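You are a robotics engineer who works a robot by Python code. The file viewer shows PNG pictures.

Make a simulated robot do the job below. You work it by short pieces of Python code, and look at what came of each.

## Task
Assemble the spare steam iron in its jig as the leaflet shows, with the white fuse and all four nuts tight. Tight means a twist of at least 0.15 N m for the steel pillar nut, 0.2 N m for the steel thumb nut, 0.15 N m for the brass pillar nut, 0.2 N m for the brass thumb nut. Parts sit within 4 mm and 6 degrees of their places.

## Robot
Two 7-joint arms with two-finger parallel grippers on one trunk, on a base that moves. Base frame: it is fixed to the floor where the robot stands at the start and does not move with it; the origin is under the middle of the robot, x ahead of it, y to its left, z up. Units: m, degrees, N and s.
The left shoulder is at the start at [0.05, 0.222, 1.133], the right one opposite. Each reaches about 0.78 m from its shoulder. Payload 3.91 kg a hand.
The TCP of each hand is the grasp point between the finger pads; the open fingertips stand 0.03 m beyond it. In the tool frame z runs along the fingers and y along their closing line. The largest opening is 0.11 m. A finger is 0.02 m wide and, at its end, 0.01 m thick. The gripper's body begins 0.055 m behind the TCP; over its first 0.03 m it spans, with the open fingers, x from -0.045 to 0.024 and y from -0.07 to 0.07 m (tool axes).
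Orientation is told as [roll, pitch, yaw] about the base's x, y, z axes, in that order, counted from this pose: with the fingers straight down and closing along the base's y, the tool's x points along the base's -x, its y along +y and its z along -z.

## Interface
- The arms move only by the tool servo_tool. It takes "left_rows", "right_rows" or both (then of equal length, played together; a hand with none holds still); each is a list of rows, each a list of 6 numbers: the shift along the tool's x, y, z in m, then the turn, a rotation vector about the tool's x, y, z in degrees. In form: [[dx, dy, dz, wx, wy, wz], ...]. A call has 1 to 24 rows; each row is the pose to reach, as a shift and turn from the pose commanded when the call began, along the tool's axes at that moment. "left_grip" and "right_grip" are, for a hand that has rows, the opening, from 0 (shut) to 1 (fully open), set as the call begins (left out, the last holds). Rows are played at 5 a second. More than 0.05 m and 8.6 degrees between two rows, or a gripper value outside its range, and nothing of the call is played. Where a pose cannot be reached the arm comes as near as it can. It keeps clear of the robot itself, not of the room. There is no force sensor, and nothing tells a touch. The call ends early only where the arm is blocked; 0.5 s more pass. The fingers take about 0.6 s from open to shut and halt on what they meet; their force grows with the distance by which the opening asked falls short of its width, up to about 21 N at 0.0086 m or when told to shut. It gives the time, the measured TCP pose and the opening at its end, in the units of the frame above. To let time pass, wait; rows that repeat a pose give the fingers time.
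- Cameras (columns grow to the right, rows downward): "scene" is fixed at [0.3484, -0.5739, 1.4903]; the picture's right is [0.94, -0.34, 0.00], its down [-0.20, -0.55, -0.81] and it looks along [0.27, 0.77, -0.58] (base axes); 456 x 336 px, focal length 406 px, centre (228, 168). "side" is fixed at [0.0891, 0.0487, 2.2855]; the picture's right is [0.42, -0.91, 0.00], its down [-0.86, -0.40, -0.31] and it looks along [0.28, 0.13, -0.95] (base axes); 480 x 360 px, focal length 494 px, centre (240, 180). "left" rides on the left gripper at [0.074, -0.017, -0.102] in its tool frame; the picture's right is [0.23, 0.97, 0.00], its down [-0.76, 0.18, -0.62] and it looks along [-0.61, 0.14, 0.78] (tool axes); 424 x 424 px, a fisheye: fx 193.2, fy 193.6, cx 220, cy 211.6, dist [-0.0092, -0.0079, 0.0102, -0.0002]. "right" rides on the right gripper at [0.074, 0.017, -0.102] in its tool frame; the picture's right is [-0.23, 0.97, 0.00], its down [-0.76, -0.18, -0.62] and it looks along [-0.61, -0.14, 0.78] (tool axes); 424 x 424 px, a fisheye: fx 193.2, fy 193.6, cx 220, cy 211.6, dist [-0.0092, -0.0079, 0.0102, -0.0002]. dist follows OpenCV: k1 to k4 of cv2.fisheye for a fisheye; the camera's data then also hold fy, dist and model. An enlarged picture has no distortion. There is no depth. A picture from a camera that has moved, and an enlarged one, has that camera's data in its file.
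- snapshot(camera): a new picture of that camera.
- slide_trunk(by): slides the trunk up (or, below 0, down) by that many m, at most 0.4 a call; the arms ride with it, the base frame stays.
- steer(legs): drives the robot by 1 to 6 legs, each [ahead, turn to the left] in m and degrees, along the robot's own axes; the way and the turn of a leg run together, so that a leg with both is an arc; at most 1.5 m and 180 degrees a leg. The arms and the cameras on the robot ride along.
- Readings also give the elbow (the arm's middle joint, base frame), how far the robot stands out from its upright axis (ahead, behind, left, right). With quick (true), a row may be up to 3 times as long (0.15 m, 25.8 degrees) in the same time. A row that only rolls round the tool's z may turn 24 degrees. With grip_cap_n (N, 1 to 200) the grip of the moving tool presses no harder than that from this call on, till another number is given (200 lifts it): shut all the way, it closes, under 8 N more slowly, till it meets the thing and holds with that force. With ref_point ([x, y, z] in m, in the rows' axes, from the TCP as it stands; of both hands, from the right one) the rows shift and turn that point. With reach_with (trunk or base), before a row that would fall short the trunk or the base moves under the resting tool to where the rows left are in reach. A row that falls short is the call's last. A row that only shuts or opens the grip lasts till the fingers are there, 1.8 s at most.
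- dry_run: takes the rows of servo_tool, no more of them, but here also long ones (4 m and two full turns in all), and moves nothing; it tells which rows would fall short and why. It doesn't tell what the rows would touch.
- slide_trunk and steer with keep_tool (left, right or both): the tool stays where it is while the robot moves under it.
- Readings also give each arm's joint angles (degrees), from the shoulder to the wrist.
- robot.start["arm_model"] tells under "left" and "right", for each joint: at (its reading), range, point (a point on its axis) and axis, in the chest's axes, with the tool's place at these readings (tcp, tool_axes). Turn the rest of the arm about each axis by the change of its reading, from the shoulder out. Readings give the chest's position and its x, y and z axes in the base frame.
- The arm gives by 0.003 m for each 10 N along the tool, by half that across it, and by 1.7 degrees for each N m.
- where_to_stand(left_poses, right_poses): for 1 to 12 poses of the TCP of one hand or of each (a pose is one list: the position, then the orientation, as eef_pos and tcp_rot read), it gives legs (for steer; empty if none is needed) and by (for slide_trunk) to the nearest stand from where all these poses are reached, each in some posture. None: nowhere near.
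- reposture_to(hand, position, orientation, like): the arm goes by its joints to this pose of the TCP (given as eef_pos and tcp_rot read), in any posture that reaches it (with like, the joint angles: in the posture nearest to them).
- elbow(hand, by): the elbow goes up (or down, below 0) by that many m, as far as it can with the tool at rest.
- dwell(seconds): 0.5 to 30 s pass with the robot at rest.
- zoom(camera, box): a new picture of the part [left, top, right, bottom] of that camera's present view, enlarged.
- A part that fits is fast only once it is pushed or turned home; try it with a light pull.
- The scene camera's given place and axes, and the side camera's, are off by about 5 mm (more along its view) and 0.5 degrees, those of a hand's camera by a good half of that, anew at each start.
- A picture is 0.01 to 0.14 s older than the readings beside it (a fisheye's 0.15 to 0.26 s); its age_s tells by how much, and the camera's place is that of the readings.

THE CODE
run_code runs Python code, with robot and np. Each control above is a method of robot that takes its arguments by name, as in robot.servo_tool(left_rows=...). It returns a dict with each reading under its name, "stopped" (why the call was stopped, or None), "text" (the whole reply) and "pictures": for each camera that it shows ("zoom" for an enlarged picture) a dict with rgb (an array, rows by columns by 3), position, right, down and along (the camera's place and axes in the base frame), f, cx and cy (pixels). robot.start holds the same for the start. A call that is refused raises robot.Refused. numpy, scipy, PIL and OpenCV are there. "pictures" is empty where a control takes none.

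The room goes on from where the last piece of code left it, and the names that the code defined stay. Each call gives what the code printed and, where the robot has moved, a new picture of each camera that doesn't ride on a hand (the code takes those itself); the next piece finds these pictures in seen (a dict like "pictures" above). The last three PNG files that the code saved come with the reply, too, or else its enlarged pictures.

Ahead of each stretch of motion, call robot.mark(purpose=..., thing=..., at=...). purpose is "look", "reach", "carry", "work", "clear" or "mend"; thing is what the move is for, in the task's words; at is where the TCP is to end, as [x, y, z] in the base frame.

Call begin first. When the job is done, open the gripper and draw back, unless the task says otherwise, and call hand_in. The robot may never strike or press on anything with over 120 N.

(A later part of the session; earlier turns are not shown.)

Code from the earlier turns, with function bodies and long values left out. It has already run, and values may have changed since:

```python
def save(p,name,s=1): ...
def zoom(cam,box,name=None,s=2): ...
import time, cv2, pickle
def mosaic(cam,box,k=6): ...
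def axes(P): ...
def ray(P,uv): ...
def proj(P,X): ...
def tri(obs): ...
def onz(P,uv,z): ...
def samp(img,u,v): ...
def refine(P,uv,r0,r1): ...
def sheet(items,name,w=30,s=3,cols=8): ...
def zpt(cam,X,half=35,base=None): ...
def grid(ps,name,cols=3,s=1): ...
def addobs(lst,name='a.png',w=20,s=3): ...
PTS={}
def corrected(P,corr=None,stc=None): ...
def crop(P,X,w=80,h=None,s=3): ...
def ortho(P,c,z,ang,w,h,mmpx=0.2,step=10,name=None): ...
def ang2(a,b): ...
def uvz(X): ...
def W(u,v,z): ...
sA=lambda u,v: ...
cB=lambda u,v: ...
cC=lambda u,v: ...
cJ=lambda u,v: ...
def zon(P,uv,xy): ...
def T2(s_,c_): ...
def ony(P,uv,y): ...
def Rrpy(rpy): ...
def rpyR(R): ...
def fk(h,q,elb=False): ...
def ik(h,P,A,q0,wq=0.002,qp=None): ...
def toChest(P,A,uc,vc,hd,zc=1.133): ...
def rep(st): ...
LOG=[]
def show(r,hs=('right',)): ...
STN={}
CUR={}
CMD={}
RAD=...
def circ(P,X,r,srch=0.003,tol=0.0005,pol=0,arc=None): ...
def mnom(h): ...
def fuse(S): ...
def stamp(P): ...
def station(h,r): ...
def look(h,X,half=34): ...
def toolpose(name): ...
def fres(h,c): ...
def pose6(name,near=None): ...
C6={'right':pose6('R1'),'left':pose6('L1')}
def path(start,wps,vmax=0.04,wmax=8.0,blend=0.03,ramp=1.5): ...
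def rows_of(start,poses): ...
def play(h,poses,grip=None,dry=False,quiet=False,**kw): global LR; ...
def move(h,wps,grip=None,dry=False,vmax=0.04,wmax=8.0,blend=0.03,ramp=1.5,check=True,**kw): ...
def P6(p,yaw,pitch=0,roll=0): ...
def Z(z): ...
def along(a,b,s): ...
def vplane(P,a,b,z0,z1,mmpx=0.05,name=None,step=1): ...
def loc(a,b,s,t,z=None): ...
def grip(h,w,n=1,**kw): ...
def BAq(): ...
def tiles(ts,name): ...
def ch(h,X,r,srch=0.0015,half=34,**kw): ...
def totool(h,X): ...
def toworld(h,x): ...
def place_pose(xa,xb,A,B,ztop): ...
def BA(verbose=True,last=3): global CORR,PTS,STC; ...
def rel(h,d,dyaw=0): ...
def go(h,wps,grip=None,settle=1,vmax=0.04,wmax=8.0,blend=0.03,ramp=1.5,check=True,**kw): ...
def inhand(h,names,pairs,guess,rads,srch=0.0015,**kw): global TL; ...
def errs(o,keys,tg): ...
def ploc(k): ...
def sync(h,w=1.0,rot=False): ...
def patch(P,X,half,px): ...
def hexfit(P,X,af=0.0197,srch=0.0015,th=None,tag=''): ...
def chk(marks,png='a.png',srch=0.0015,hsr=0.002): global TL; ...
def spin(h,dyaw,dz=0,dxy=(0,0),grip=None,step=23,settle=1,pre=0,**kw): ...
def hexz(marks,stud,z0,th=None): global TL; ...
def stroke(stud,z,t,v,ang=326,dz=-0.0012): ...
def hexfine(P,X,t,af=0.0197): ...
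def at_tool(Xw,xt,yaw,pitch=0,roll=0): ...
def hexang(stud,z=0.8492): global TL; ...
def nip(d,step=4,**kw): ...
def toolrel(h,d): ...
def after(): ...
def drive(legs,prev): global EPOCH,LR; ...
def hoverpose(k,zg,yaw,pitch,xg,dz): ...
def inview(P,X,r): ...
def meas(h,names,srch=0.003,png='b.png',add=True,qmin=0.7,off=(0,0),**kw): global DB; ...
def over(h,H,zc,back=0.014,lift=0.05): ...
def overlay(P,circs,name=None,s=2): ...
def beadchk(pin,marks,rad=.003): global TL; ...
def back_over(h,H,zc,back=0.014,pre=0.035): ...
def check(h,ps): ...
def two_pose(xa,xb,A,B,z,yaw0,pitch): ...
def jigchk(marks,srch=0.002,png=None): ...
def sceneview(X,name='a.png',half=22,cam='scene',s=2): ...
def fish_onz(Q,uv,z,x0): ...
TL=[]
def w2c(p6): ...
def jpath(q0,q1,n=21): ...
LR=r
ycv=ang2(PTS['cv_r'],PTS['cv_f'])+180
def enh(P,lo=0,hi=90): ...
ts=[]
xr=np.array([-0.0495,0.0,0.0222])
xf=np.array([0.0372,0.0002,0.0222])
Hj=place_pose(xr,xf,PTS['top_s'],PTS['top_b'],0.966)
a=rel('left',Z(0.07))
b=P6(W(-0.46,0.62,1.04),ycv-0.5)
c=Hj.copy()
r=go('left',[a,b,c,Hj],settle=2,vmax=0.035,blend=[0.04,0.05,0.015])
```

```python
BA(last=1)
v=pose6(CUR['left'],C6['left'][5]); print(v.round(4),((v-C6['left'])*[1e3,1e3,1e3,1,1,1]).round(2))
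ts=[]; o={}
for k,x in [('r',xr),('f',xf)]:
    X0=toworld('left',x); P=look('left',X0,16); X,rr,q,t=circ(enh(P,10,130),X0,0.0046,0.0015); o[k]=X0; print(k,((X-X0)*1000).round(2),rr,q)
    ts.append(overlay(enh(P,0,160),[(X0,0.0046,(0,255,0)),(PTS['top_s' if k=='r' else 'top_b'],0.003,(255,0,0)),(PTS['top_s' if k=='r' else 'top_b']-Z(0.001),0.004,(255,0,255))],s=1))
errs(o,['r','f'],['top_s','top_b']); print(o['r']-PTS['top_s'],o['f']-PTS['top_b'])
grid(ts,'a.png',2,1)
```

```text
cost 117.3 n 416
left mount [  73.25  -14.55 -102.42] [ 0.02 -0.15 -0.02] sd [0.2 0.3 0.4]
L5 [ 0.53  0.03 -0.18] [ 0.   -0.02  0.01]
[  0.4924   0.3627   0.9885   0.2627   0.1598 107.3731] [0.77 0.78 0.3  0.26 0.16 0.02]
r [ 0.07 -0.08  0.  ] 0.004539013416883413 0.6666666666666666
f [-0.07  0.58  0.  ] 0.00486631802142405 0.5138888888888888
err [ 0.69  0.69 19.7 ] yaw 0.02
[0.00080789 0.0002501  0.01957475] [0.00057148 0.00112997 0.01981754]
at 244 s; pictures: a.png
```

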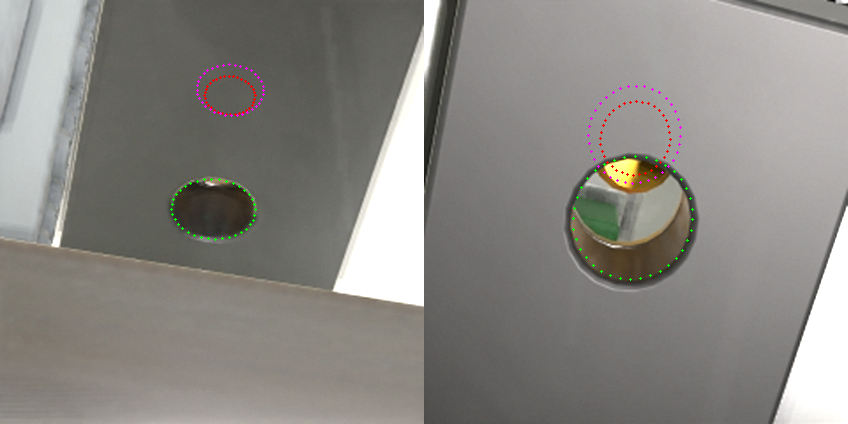

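```python
ES=(PTS['st_f']-PTS['st_r'])*[1,1,0]; ES/=np.linalg.norm(ES); ET=np.array([-ES[1],ES[0],0])
d=-ET*0.0008+ES*0.0002
r=go('left',[rel('left',d+Z(-0.005)),rel('left',d+Z(-0.024))],settle=2,vmax=0.008,blend=0.002)
ts=[]
for k,x in [('r',xr),('f',xf)]:
    X0=toworld('left',x); P=look('left',X0,22)
    ts.append(overlay(enh(P,0,200),[(X0,0.0046,(0,255,0)),(PTS['top_s' if k=='r' else 'top_b'],0.003,(255,0,0))],s=1))
grid(ts,'a.png',2,1)
```

```text
t 245.8 stopped None base [0.199, 0.1693, 43.0] chest [0.1988, 0.1672, 1.1377]
  left [0.4906, 0.3623, 0.9626] [0.2, 0.2, 107.5] gap 0.0319 q [91.0, 5.7, -87.8, 99.8, -88.4, 91.9, -21.2]
at 246 s; pictures: scene, side, a.png
```

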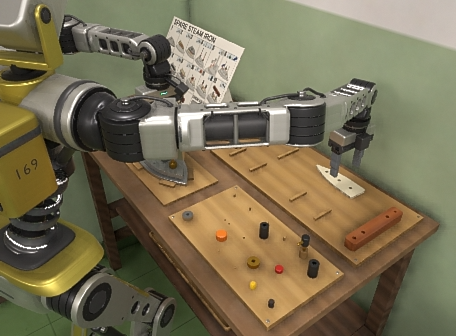

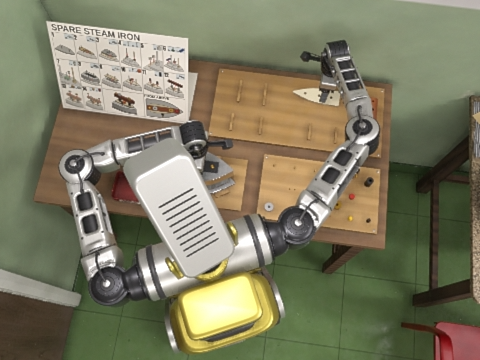

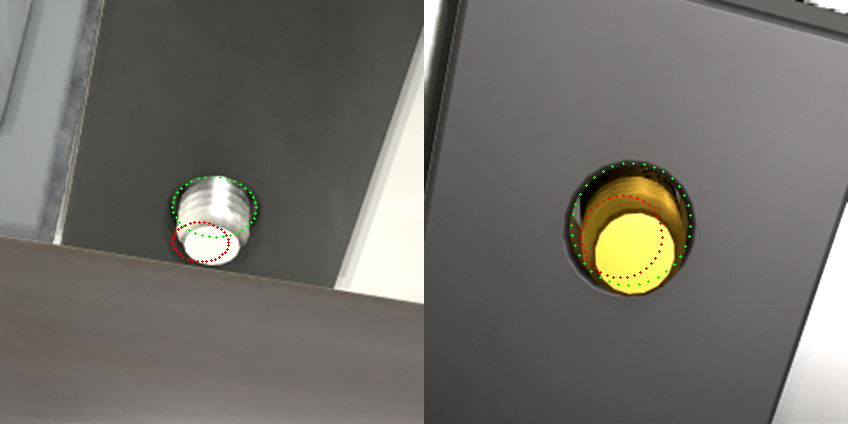

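```python
T=C6['left'].copy(); T[2]=0.870+0.0222
r=go('left',[T],settle=2,vmax=0.012)
meas('left',['A_nl','B_nl','tn_s','top_b'],0.003,png='a.png'); BAq()
v=pose6(CUR['left'],C6['left'][5]); print(v.round(4),((v-C6['left'])*[1e3,1e3,1e3,1,1,1]).round(2))
save(STN[CUR['left']]['B'],'b.png',2)
sceneview(W(-0.17,0.575,0.83),'c.png',30)
```

```text
t 247.9 stopped None base [0.199, 0.1693, 43.0] chest [0.1988, 0.1672, 1.1377]
  left [0.4922, 0.3611, 0.8914] [-0.1, -0.1, 107.3] gap 0.0319 q [84.4, 5.3, -94.8, 99.0, -96.5, 85.7, -21.3]
A_nl out of view
B_nl d [-1.09 -0.48] r 3.24 q 0.89 
tn_s out of view
top_b d [-0.89  0.35] r 2.93 q 0.9 
[ 4.920000e-01  3.614000e-01  8.919000e-01 -9.440000e-02 -1.470000e-01
  1.073128e+02] [ 1.   -0.06 -0.34 -0.09 -0.15 -0.04]
at 248 s; pictures: scene, side, a.png, b.png, c.png
```

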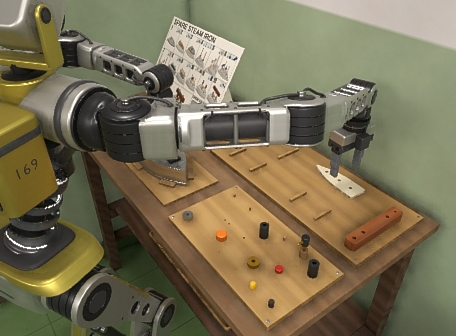

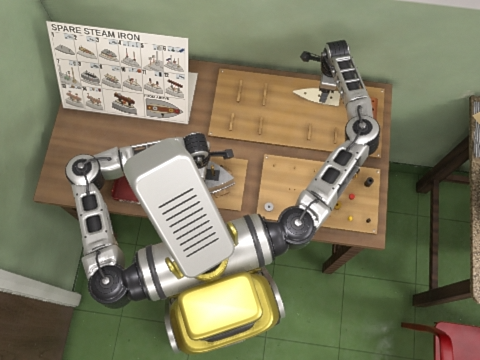

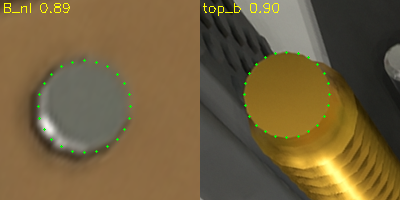

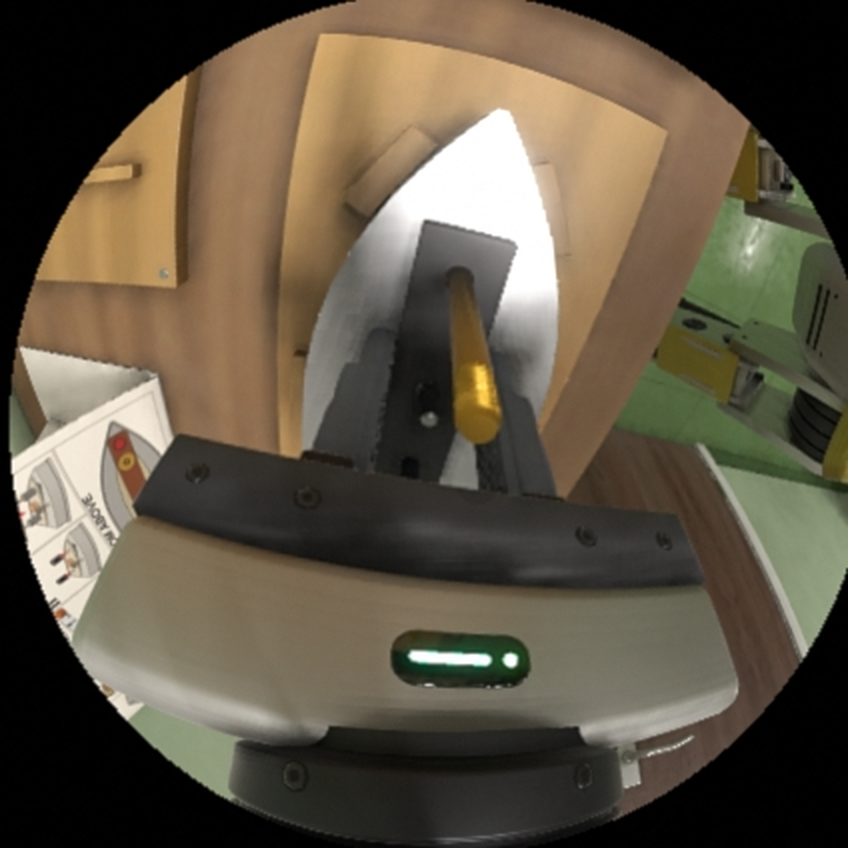

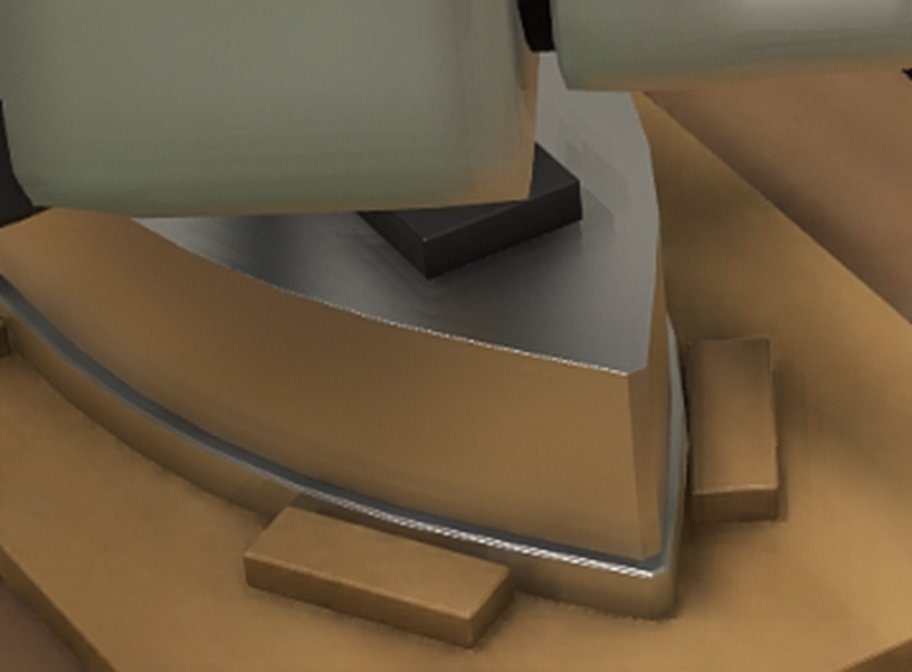

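```python
P=sceneview(loc('st_r','st_f',0.105,0,0.825),'a.png',9)
P2=sceneview(loc('st_r','st_f',0.03,-0.045,0.825),'b.png',9)
print(P['rgb'].shape)
Q=corrected(P)
nose=loc('st_r','st_f',0.107,0,0.825)
for z in (0.8133,0.819,0.821,0.823,0.86): print(z,(proj(Q,np.r_[nose[:2],z])*2).round(0))
```

```text
(336, 456, 3)
0.8133 [476. 458.]
0.819 [472. 404.]
0.821 [470. 385.]
0.823 [469. 366.]
0.86 [441.  10.]
at 248 s; pictures: a.png, b.png
```

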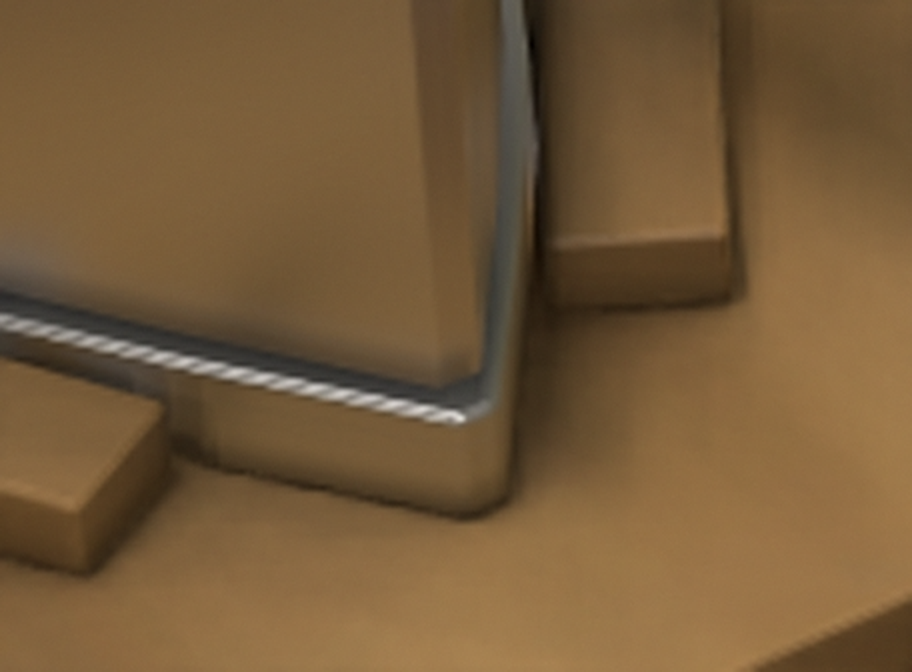

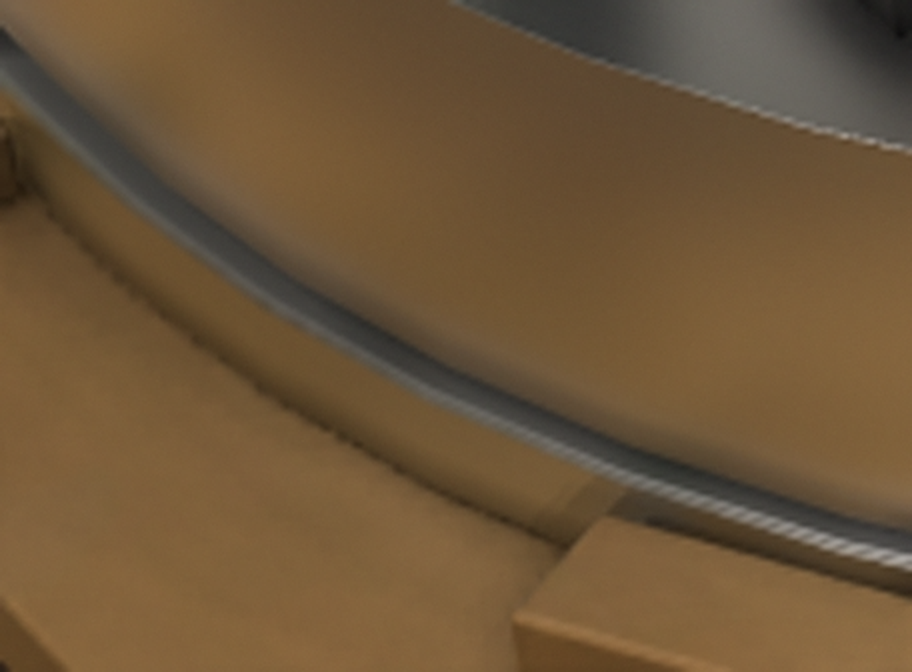

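```python
station('right',LR)
meas('right',['c_r','c_m','c_f','g2','g3','g4','g1','B_fr','B_fl','B_nr'],0.004,png='a.png'); BA(last=1)
v=pose6(CUR['right'],C6['right'][5]); print(v.round(4),((v-C6['right'])*[1e3,1e3,1e3,1,1,1]).round(2))
for k in ['c_r','c_m','c_f']: print(k,PTS[k].round(4),(totool('right',PTS[k])*1000).round(1))
save(STN[CUR['right']]['B'],'b.png',2)
```

```text
c_r d [ 0.62 -1.18] r 4.8 q 0.86 
c_m d [ 0.6  -0.99] r 4.72 q 0.94 
c_f d [ 0.63 -0.89] r 4.68 q 0.96 
g2 d [-3.09  3.81] r 4.41 q 0.47 NO
g3 d [-2.89  2.25] r 4.46 q 0.49 NO
g4 d [-0.99  2.92] r 4.39 q 0.46 NO
g1 d [ 3.92 -3.93] r 2.84 q 0.42 NO
B_fr d [-2.79 -4.1 ] r 3.27 q 0.51 NO
B_fl out of view
B_nr d [-3.88  1.42] r 3.03 q 0.47 NO
cost 120.4 n 421
right mount [  72.84   19.92 -103.98] [-0.01  0.21 -0.23] sd [0.1 0.2 0.2]
R70 [-0.42  0.65 -0.3 ] [ 0.03  0.01 -0.  ]
[ 9.1870e-01  1.3080e-01  8.8930e-01  2.3170e-01  3.6900e-02 -7.5741e+01] [-0.39 -1.77  0.06  0.23  0.04 -0.39]
c_r [0.9251 0.1011 0.8199] [-30.4  -1.4  69.4]
c_m [0.915  0.1399 0.8198] [ 9.7 -1.5 69.5]
c_f [0.9033 0.1855 0.8198] [56.8 -1.7 69.5]
at 248 s; pictures: a.png, b.png
```

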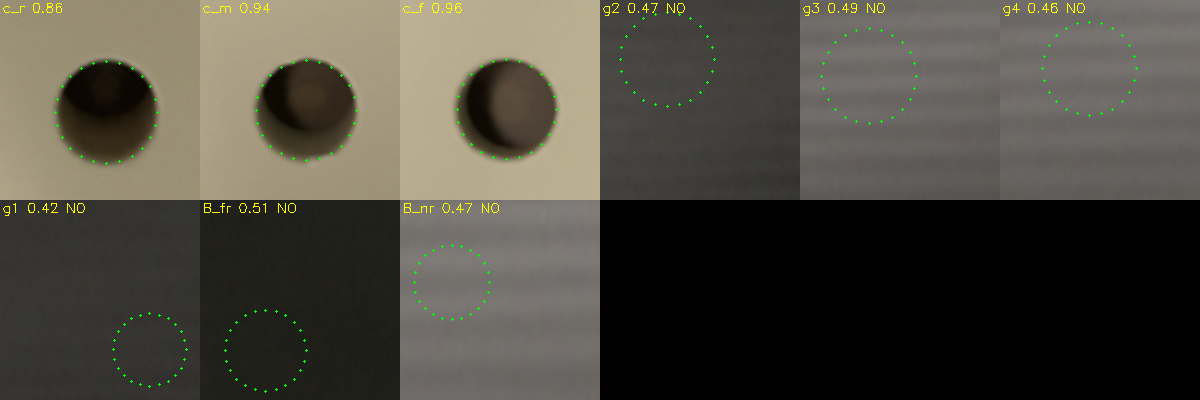

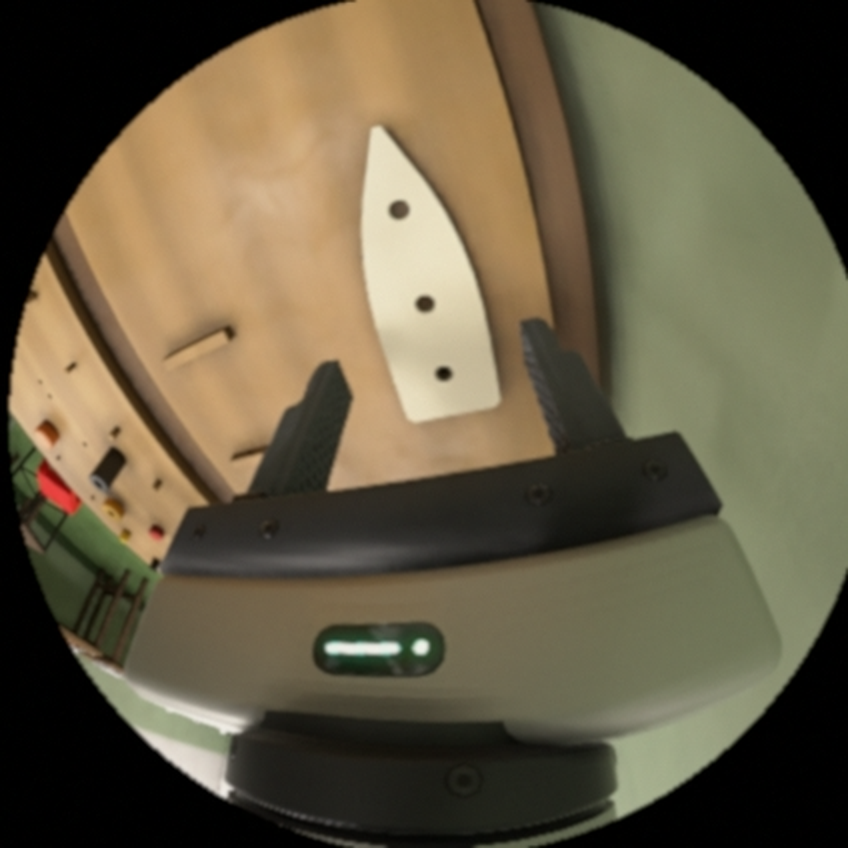

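```python
def play2(pl,pr,gl=None,gr=None,**kw):
    global LR
    n=max(len(pl),len(pr)); pad=lambda p:np.vstack([p]+[p[-1:]]*(n-len(p))); pl,pr=pad(np.array(pl)),pad(np.array(pr))
    for idx in np.array_split(np.arange(n),int(np.ceil(n/24))):
        a={'left_rows':rows_of(C6['left'],pl[idx]),'right_rows':rows_of(C6['right'],pr[idx])}
        if gl is not None: a['left_grip']=gl/0.11
        if gr is not None: a['right_grip']=gr/0.11
        r=robot.servo_tool(**a,**kw); LR=r
        for h,p in(('left',pl),('right',pr)): C6[h]=p[idx[-1]].copy(); CMD[h]=(C6[h][:3].copy(),Rrpy(C6[h][3:]))
        if r['stopped'] or 'short' in r['text']: print('!!!',r['text']); raise RuntimeError('stopped')
    show(r,('left','right')); return r
PARK=P6(W(-0.50,0.53,1.06),100)
a=rel('left',Z(0.085))
pl=np.vstack([[C6['left']],path(C6['left'],[a,PARK],blend=0.03)]); check('left',pl)
G=toolrel('right',[0,-0.0016,0.045]); pr=path(C6['right'],[G],vmax=0.008)
pr=np.vstack([[C6['right']]]*max(0,len(pl)-len(pr))+[pr])
robot.mark(purpose='clear',thing='cover',at=[float(x) for x in PARK[:3]])
r=grip('left',0.05,1,quiet=True)
r=play2(pl[1:],pr[1:])
```

```text
t 252.0 stopped None base [0.199, 0.1693, 43.0] chest [0.1987, 0.1681, 1.1346]
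  left [0.3609, 0.6328, 1.0609] [-0.1, 0.3, 100.3] gap 0.0496 q [98.4, 50.5, -79.2, 101.2, -80.8, 105.7, -70.0]
  right [0.9157, 0.1292, 0.8445] [0.3, 0.1, -75.9] gap 0.0714 q [84.7, 57.1, -104.8, 51.0, -79.9, 73.1, -68.6]
at 252 s; pictures: scene, side
```

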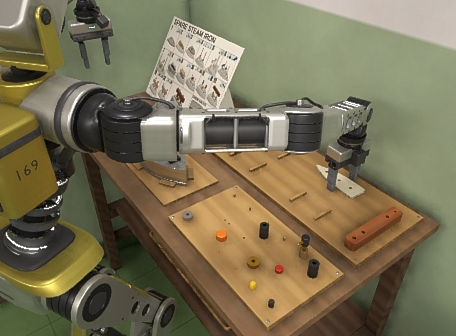

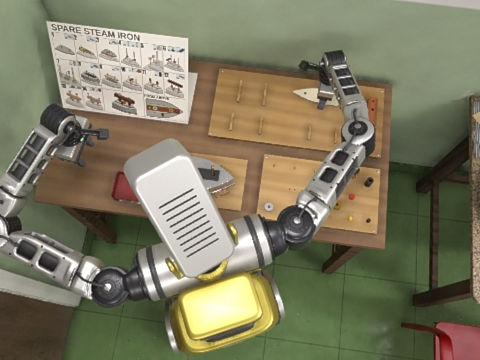

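```python
robot.mark(purpose='reach',thing='cream plate',at=[float(x) for x in C6['right'][:3]])
r=grip('right',0.0,1); station('right',r)
for k in ['c_r','c_m','c_f']: RAD[k]=0.0047
o=inhand('right',['c_r','c_m','c_f'],('c_r','c_f',0.08695),{k:totool('right',PTS[k]) for k in ['c_r','c_m','c_f']},RAD,0.0025); tiles(TL,'a.png')
XC={k:totool('right',o[k]) for k in o}; print({k:(v*1000).round(2) for k,v in XC.items()})
save(STN[CUR['right']]['B'],'b.png',2)
station('left',r); P=look('left',loc('st_r','st_f',0,0,0.86),60); save(P,'c.png',2)
```

```text
t 253.0 stopped None base [0.199, 0.1693, 43.0] chest [0.1987, 0.1681, 1.1346]
  right [0.9158, 0.1293, 0.8447] [0.3, 0.1, -75.9] gap 0.0531 q [84.8, 57.0, -104.8, 50.9, -79.9, 73.2, -68.7]
  circ [0.92281 0.10035 0.81985] d [-2.27 -0.77] r 4.84 q 0.85
  circ [0.91314 0.13924 0.81984] d [-1.89 -0.7 ] r 4.77 q 0.93
  circ [0.90171 0.18504 0.81983] d [-1.57 -0.45] r 4.7 q 0.92
scale 0.9963
{'c_r': array([-28.87,  -0.22,  24.36]), 'c_m': array([11.05,  0.04, 24.38]), 'c_f': array([58.08,  0.29, 24.41])}
at 253 s; pictures: scene, side, a.png, b.png, c.png
```

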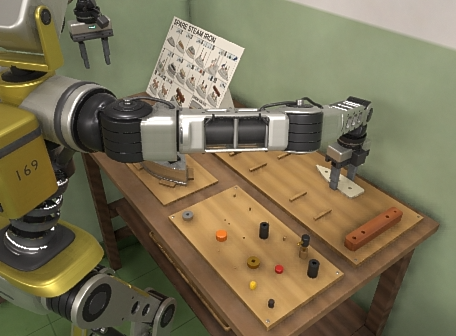

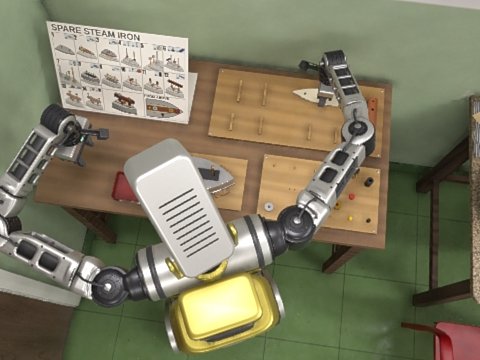

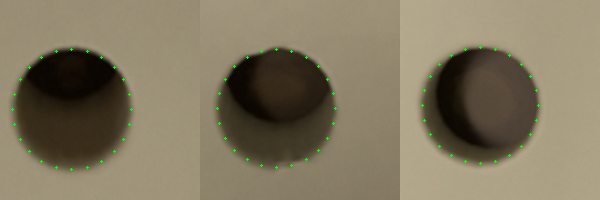

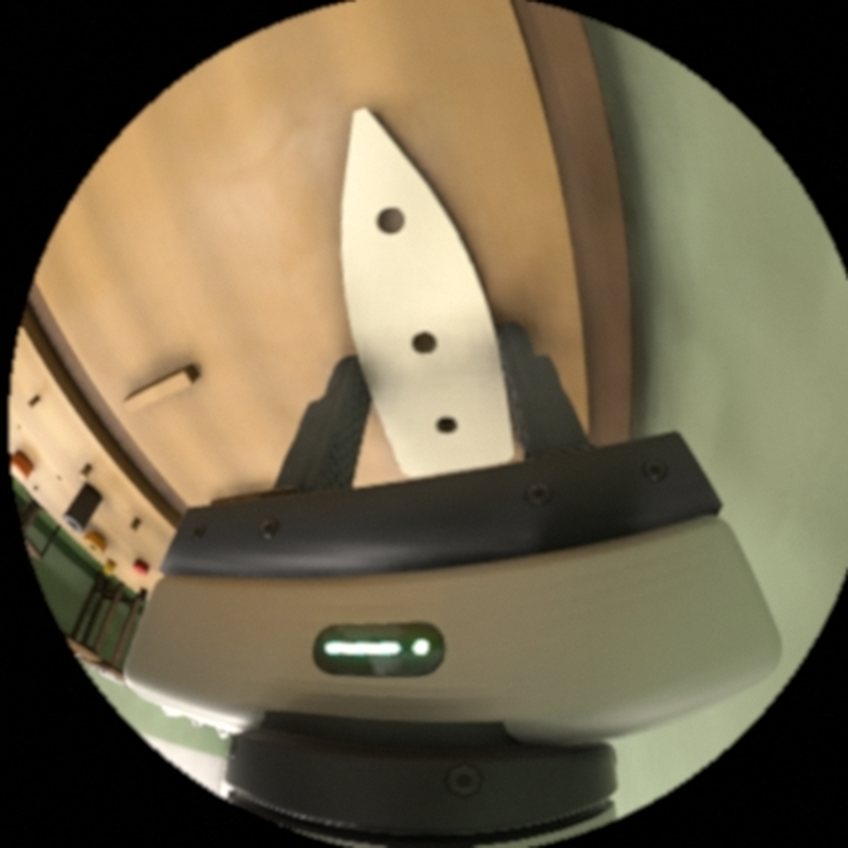

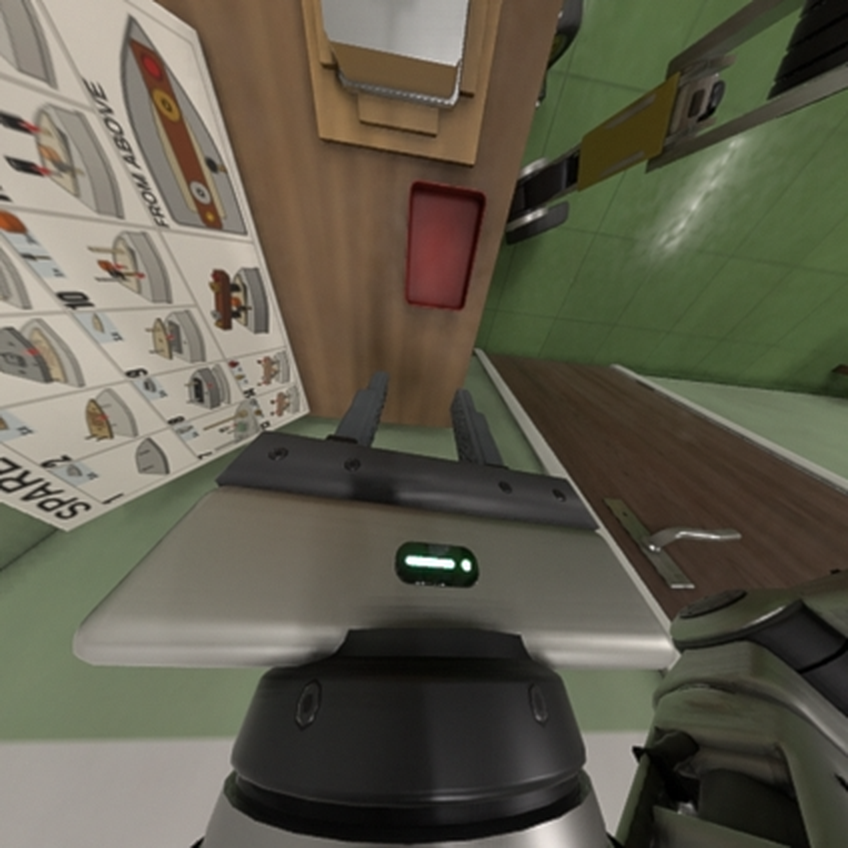

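```python
Hj=place_pose(XC['c_r'],XC['c_f'],PTS['top_s'],PTS['top_b'],0.959); Hj[5]=(Hj[5]+180)%360-180; print(Hj)
Hj[:3]+=[0.0003,0.0012,0]; Hj[5]+=0.4
a=rel('right',Z(0.05)); b=P6(W(0.02,0.74,1.0),15); c=Hj.copy(); c[2]=1.0
robot.mark(purpose='carry',thing='cream plate',at=[float(Hj[0]),float(Hj[1]),0.9])
r=go('right',[a,b,c,Hj],settle=2,blend=[0.03,0.1,0.012])
save(STN[CUR['right']]['B'],'b.png',2)
v=jigchk(['A_nl','A_fl','B_nl','tn_s'],0.004,png='a.png')
```

```text
[  0.48519349   0.38175397   0.98338332   0.           0.
 107.53304893]
t 259.5 stopped None base [0.199, 0.1693, 43.0] chest [0.1988, 0.1679, 1.1413]
  right [0.4854, 0.3834, 0.9831] [-0.4, -0.3, 107.3] gap 0.0531 q [97.8, 24.0, -91.9, 112.8, -83.3, 88.4, -156.0]
A_nl out of view
A_fl d [ 0.32 -0.01] r 3.24 q 0.94 
B_nl d [0.75 0.21] r 3.26 q 0.89 
tn_s out of view
pose [  0.4851   0.3826   0.9832  -0.4011  -0.3147 107.4071] true-cmd [-0.35 -0.32 -0.23 -0.4  -0.31 -0.53]
at 260 s; pictures: scene, side, b.png, a.png
```

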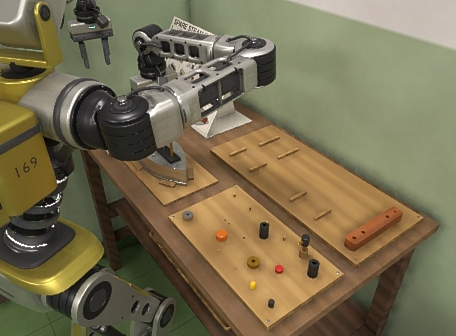

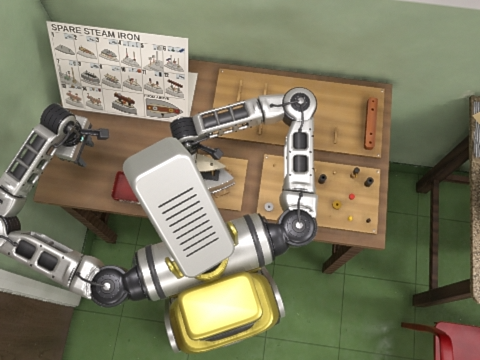

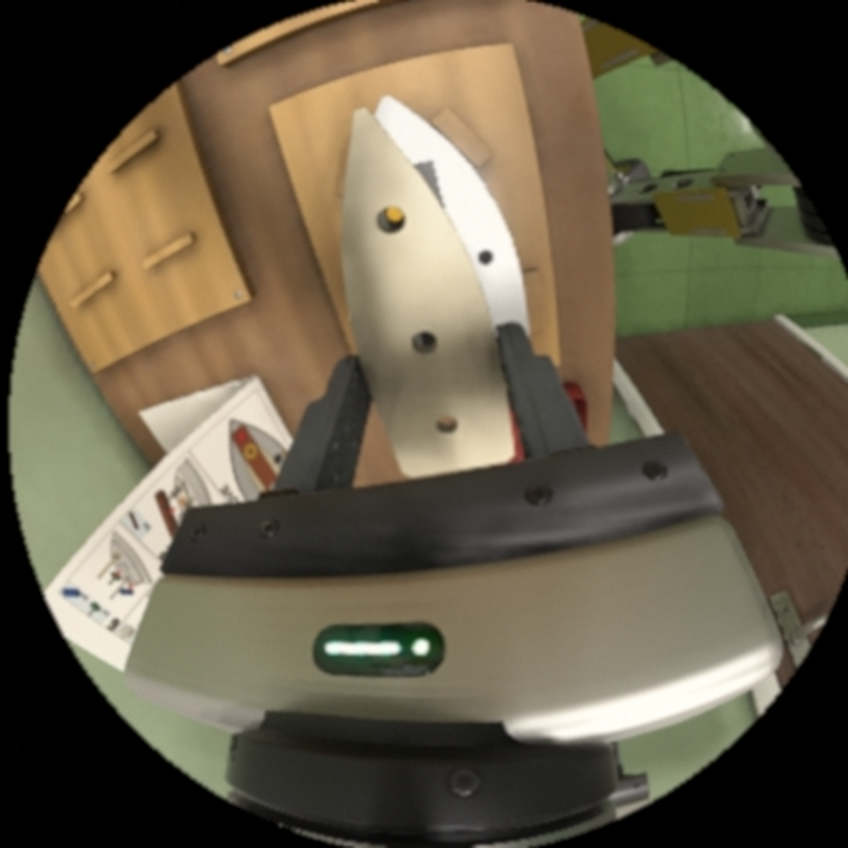

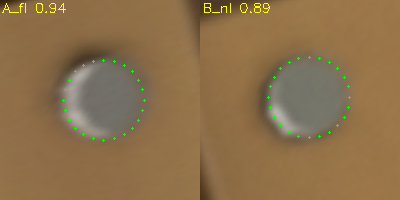

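```python
PTS['vh']=np.r_[PTS['q_near'][:2],0.8608]; RAD['vh']=0.00445
meas('right',['top_b','vh'],0.002,png='b.png',qmin=0.55); BAq()
o=inhand('right',['c_r','c_m','c_f'],('c_r','c_f',0.08695),XC,RAD,0.001)
print({k:(totool('right',v)*1000).round(2) for k,v in o.items()})
e,dy=errs(o,['c_r','c_f'],['top_s','top_b']); print((o['c_r']-PTS['top_s'])*1000,(o['c_f']-PTS['top_b'])*1000)
P=look('right',o['c_f'],18); overlay(P,[(o['c_f'],0.0046,(0,255,0)),(PTS['top_b'],0.003,(255,0,0)),(PTS['top_b']-Z(0.001),0.004,(255,0,255))],'a.png',2)
```

```text
top_b d [-0.2   0.07] r 2.96 q 0.6 
vh d [0.4  0.67] r 4.64 q 1.0 
  circ [0.47688 0.41001 0.95893] d [-0.08 -0.41] r 4.64 q 0.92
  circ [0.4887  0.37196 0.95868] d [ 0.04 -0.3 ] r 4.64 q 0.74
  circ [0.50245 0.32717 0.9584 ] d [-0.04 -0.13] r 4.66 q 0.83
scale 1.0029
{'c_r': array([-28.8 ,  -0.07,  24.73]), 'c_m': array([11.17,  0.04, 24.75]), 'c_f': array([58.15,  0.31, 24.78])}
err [ 0.16  0.94 11.5 ] yaw -0.03
[ 0.20854308  0.88282637 11.78641763] [ 0.11497334  1.00596385 11.21836625]
at 260 s; pictures: b.png, a.png
```

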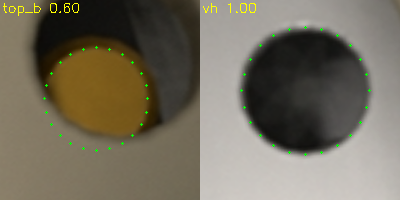

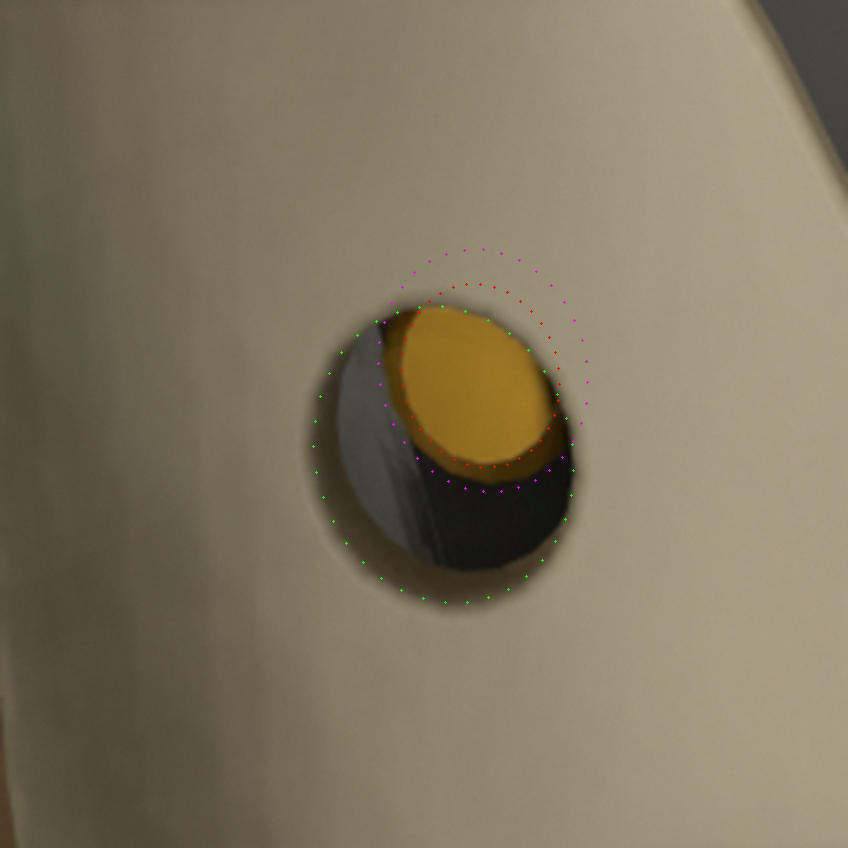

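```python
d=np.r_[-e[:2],0]
a=rel('right',d+Z(-0.003)); b=rel('right',d+Z(-0.014)); T=rel('right',d); T[2]=0.9005
ps=np.vstack([path(C6['right'],[a,b],vmax=0.005,blend=0.001,ramp=0),path(b,[T],vmax=0.014,ramp=1.2)])
ps=np.vstack([ps,ps[-1:],ps[-1:]]); r=play('right',ps); station('right',r)
v=jigchk(['B_nl','top_b','vh'],0.003,png='a.png')
save(STN[CUR['right']]['B'],'b.png',2)
o=inhand('right',['c_r','c_f'],('c_r','c_f',0.08695),XC,RAD,0.001) if 0 else None
sceneview(loc('st_r','st_f',0.04,0,0.86),'c.png',22)
```

```text
t 262.1 stopped None base [0.199, 0.1694, 43.0] chest [0.1977, 0.1681, 1.1464]
  right [0.4853, 0.383, 0.901] [-0.4, 0.1, 107.7] gap 0.0531 q [89.0, 23.0, -100.0, 111.8, -94.9, 80.9, -155.6]
B_nl d [0.62 0.28] r 3.36 q 0.9 
top_b d [0.24 0.02] r 3.03 q 0.64 NO
vh d [1.29 0.18] r 4.43 q 0.92 
pose [ 4.853000e-01  3.825000e-01  9.002000e-01 -2.803000e-01  5.730000e-02
  1.077708e+02] true-cmd [-0.01  0.52 -0.3  -0.28  0.06 -0.16]
at 262 s; pictures: scene, side, a.png, b.png, c.png
```

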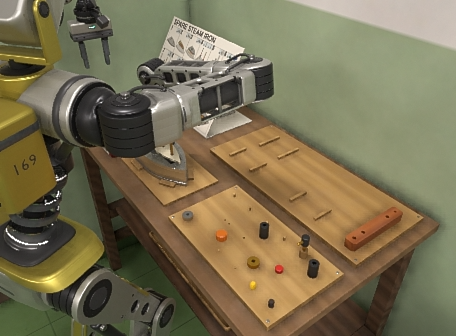

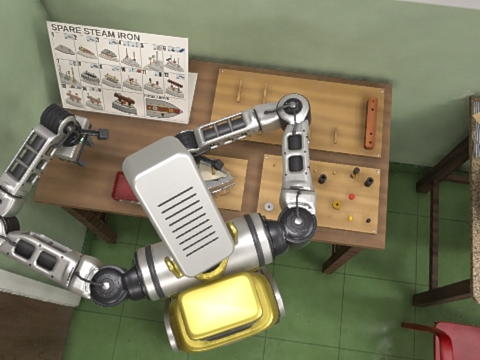

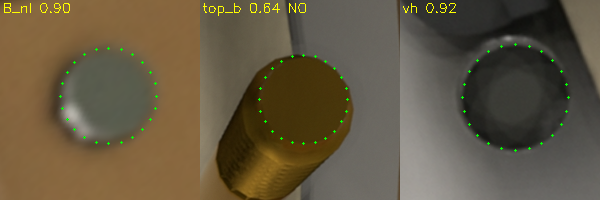

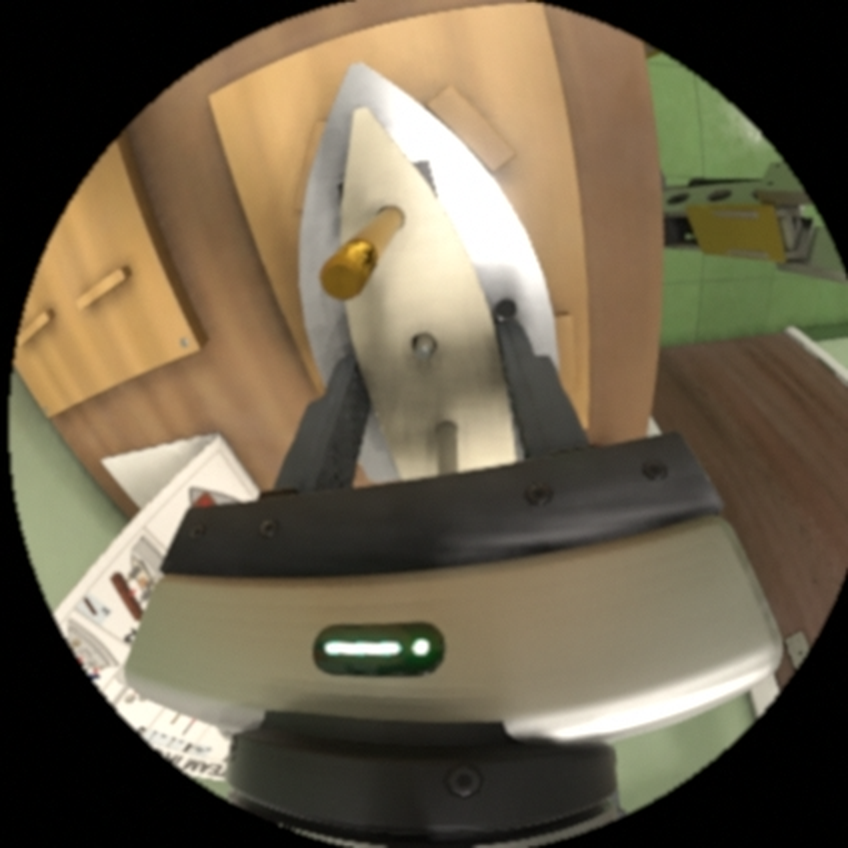

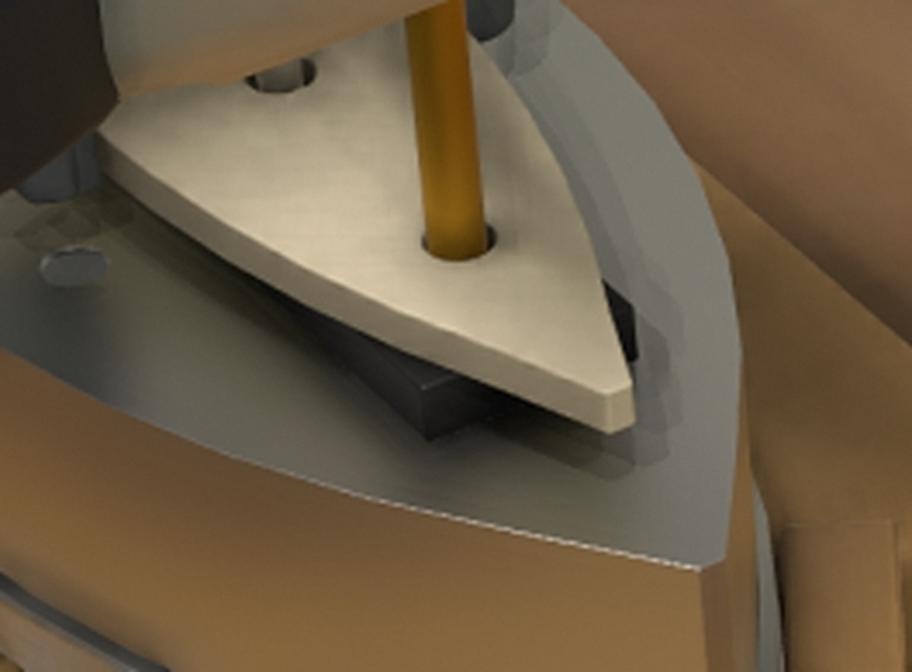

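```python
CP=np.array(LR['chest position']); CA=np.array(LR['chest axes']).T
hd=np.radians(43.0); fw=np.array([np.cos(hd),np.sin(hd),0])
hm=(PTS['g2']+PTS['g3'])/2
cases={'dial':P6(np.r_[PTS['dial2'][:2],0.846],-73),'dial17':P6(np.r_[PTS['dial2'][:2],0.846],17),'valve':P6(np.r_[PTS['valve'][:2],0.888],17),'sp1':P6(np.r_[PTS['sp1'][:2],0.86],-73),'sp2':P6(np.r_[PTS['sp2'][:2],0.86],-73),
 'handle':P6(np.r_[hm[:2],0.85],17),'handle_up':P6(np.r_[hm[:2],0.90],17),'tn_s':P6(np.r_[PTS['tn_s'][:2],0.845],17),'tn_s_up':P6(np.r_[PTS['tn_s'][:2],0.9],17),'tn_b':P6(np.r_[PTS['tn_b'][:2],0.845],17),'red':P6(np.r_[PTS['red'][:2],0.845],-73),'yel':P6(np.r_[PTS['yellow'][:2],0.845],-73),
 'lamp':P6(loc('st_r','st_f',-0.0735,0,0.97),-73),'nut113':P6(np.r_[PTS['top_s'][:2],0.97],113),'nutb113':P6(np.r_[PTS['top_b'][:2],0.97],113)}
for back in (0.06,0.08,0.10):
    print('back',back)
    for k,p in cases.items():
        pp=p.copy(); pp[:3]+=fw*back
        CP[2]=1.135
        q,e=ik('right',*w2c(pp),[90,45,-92,110,-85,88,-50-p[5]]); print('  ',k,q.round(0),round(e,1))
```

```text
back 0.06
   dial [  77.   95. -104.  141. -111.   72.  -15.] 0.0
   dial17 [  77.   95. -104.  141. -111.   72. -105.] 0.0
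   valve [  84.  106.  -97.  110.  -93.   78. -149.] 0.0
   sp1 [  81.   97. -100.  123. -100.   74.  -37.] 0.0
   sp2 [  82.  111. -101.  107.  -93.   71.  -68.] 0.0
   handle [  72.   72.  -84.   52.  -90.   76. -171.] 14.3
   handle_up [  83.   74.  -89.   54.  -90.   82. -171.] 12.4
   tn_s [  78.   69. -105.  142. -114.   78.  -77.] 0.0
   tn_s_up [ 121.   62. -137.  143.  -94.   68.  -78.] 10.0
   tn_b [  74.  114. -103.  133. -105.   65. -133.] 0.0
   red [  77.  114. -103.  122.  -99.   66.  -55.] 0.0
   yel [  71.  126. -105.  134. -104.   60.  -54.] 0.0
   lamp [ 94.  11. -91.  85. -86.  91.  10.] 0.0
   nut113 [  91.   16.  -86.   94.  -90.   94. -171.] 6.7
   nutb113 [  88.   33.  -83.  111.  -90.   97. -171.] 3.2
back 0.08
   dial [  78.   91. -104.  137. -109.   73.  -15.] 0.0
   dial17 [  78.   91. -104.  137. -109.   73. -105.] 0.0
   valve [  85.  102.  -97.  107.  -92.   78. -149.] 0.0
   sp1 [  82.   93. -100.  120.  -99.   74.  -37.] 0.0
   sp2 [  82.  107. -101.  104.  -92.   72.  -67.] 0.0
   handle [  74.   68.  -87.   48.  -90.   75. -171.] 18.2
   handle_up [  84.   70.  -91.   50.  -90.   81. -171.] 16.2
   tn_s [  79.   67. -105.  138. -111.   77.  -80.] 0.0
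   tn_s_up [  86.   69.  -98.  142. -100.   84.  -81.] 0.0
   tn_b [  76.  110. -103.  130. -104.   67. -132.] 0.0
   red [  78.  111. -103.  120.  -98.   67.  -54.] 0.0
   yel [  73.  122. -104.  132. -103.   62.  -52.] 0.0
   lamp [ 94.   9. -91.  80. -86.  91.   6.] 0.0
   nut113 [  93.   16.  -89.   91.  -90.   92. -171.] 15.6
   nutb113 [  90.   31.  -86.  108.  -90.   95. -171.] 11.4
back 0.1
   dial [  79.   88. -103.  133. -107.   73.  -16.] 0.0
   dial17 [  79.   88. -103.  133. -107.   73. -106.] 0.0
   valve [  85.   98.  -97.  104.  -92.   79. -148.] 0.0
   sp1 [  82.   90. -100.  116.  -98.   75.  -37.] 0.0
   sp2 [  83.  104. -101.  102.  -92.   72.  -66.] 0.0
   handle [  76.   64.  -88.   43.  -90.   74. -171.] 22.9
   handle_up [  85.   66.  -92.   45.  -90.   80. -171.] 20.7
   tn_s [  80.   65. -104.  134. -109.   77.  -82.] 0.0
   tn_s_up [ 86.  67. -97. 138. -99.  84. -83.] 0.0
   tn_b [  77.  106. -102.  128. -103.   68. -131.] 0.0
   red [  79.  107. -102.  117.  -98.   68.  -53.] 0.0
   yel [  74.  118. -104.  130. -103.   64.  -50.] 0.0
   lamp [ 94.   7. -91.  74. -86.  91.   2.] 0.0
   nut113 [  94.   15.  -91.   88.  -90.   90. -171.] 24.4
   nutb113 [  93.   30.  -89.  104.  -90.   92. -171.] 19.6
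at 262 s; pictures: none, as the robot has not moved
```

```python
for L in LOG:
    if 'right_eef_pos' in L and abs(L['right_joint angles'][6])>150: print(L['time'],L['robot x, y, heading'],L['right_eef_pos'],L['right_tcp_rot'],L['right_joint angles'])
B=STN[CUR['left']]['B']; save(B,'a.png',2)
print(uvz(np.array(LR['left_elbow'])))
```

```text
39.0 [0.1977, 0.1682, 42.7] [0.478, 0.4117, 0.9205] [-0.1, 0.3, 114.0] [84.2, 18.4, -87.9, 105.3, -95.3, 92.0, -164.4]
40.6 [0.1977, 0.1682, 42.7] [0.4771, 0.41, 0.9113] [-0.1, 0.2, 114.0] [83.3, 18.6, -88.8, 105.8, -96.4, 91.1, -164.0]
41.7 [0.1977, 0.1682, 42.7] [0.4768, 0.4101, 0.9095] [-0.1, 0.3, 114.0] [83.1, 18.5, -88.9, 105.5, -96.6, 90.9, -164.2]
45.3 [0.1977, 0.1682, 42.7] [0.4771, 0.4096, 0.9081] [0.1, 0.1, 147.5] [70.4, 17.0, -75.6, 105.5, -106.2, 102.9, 159.6]
45.8 [0.1977, 0.1682, 42.7] [0.4764, 0.4089, 0.9068] [0.1, 0.1, 147.4] [70.2, 17.0, -75.8, 105.5, -106.5, 102.7, 159.7]
49.5 [0.1977, 0.1682, 42.7] [0.4767, 0.4088, 0.9071] [0.1, -0.3, 114.0] [85.1, 18.9, -91.7, 105.7, -95.4, 87.9, -164.2]
54.1 [0.1977, 0.1682, 42.7] [0.477, 0.4101, 0.9061] [0.1, 0.1, 147.7] [71.3, 17.3, -76.8, 105.6, -105.5, 101.7, 159.8]
63.2 [0.1977, 0.1682, 42.7] [0.4767, 0.4093, 0.9049] [-0.1, 0.1, 147.0] [70.6, 17.2, -76.2, 105.6, -106.2, 102.3, 160.1]
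71.7 [0.1977, 0.1682, 42.7] [0.4763, 0.4102, 0.9035] [0.0, 0.0, 147.6] [71.4, 17.6, -77.3, 105.7, -105.5, 101.0, 159.9]
80.1 [0.1977, 0.1682, 42.7] [0.4773, 0.4088, 0.9027] [0.0, 0.2, 147.5] [71.2, 17.3, -77.4, 105.5, -105.8, 101.2, 160.0]
110.1 [0.1977, 0.1682, 42.7] [0.5022, 0.327, 0.9204] [-0.2, 0.0, 112.5] [77.6, 34.7, -81.9, 123.3, -98.2, 96.5, -162.3]
111.8 [0.1977, 0.1682, 42.7] [0.5029, 0.3269, 0.9076] [-0.2, 0.1, 112.6] [76.3, 34.8, -83.0, 123.0, -100.0, 95.4, -162.7]
115.4 [0.1977, 0.1682, 42.7] [0.5011, 0.3263, 0.9065] [0.1, -0.1, 146.5] [70.0, 33.9, -76.5, 122.9, -103.0, 100.5, 162.1]
119.6 [0.1977, 0.1682, 42.7] [0.5014, 0.3266, 0.9057] [-0.3, 0.0, 112.9] [84.3, 35.1, -91.6, 123.1, -96.8, 88.5, -162.0]
123.8 [0.1977, 0.1682, 42.7] [0.5022, 0.3258, 0.9051] [0.1, 0.1, 146.6] [69.2, 33.8, -76.0, 122.9, -103.5, 101.0, 161.8]
132.2 [0.1977, 0.1682, 42.7] [0.5024, 0.3257, 0.9046] [0.0, -0.1, 146.6] [69.3, 34.0, -76.5, 122.8, -103.6, 100.3, 161.8]
140.6 [0.1977, 0.1682, 42.7] [0.5027, 0.3263, 0.9029] [0.0, -0.2, 146.6] [68.8, 34.0, -76.4, 122.7, -104.1, 100.3, 161.6]
259.5 [0.199, 0.1693, 43.0] [0.4854, 0.3834, 0.9831] [-0.4, -0.3, 107.3] [97.8, 24.0, -91.9, 112.8, -83.3, 88.4, -156.0]
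262.1 [0.199, 0.1694, 43.0] [0.4853, 0.383, 0.901] [-0.4, 0.1, 107.7] [89.0, 23.0, -100.0, 111.8, -94.9, 80.9, -155.6]
[-0.60843355  0.27199659  1.1764    ]
at 262 s; pictures: a.png
```

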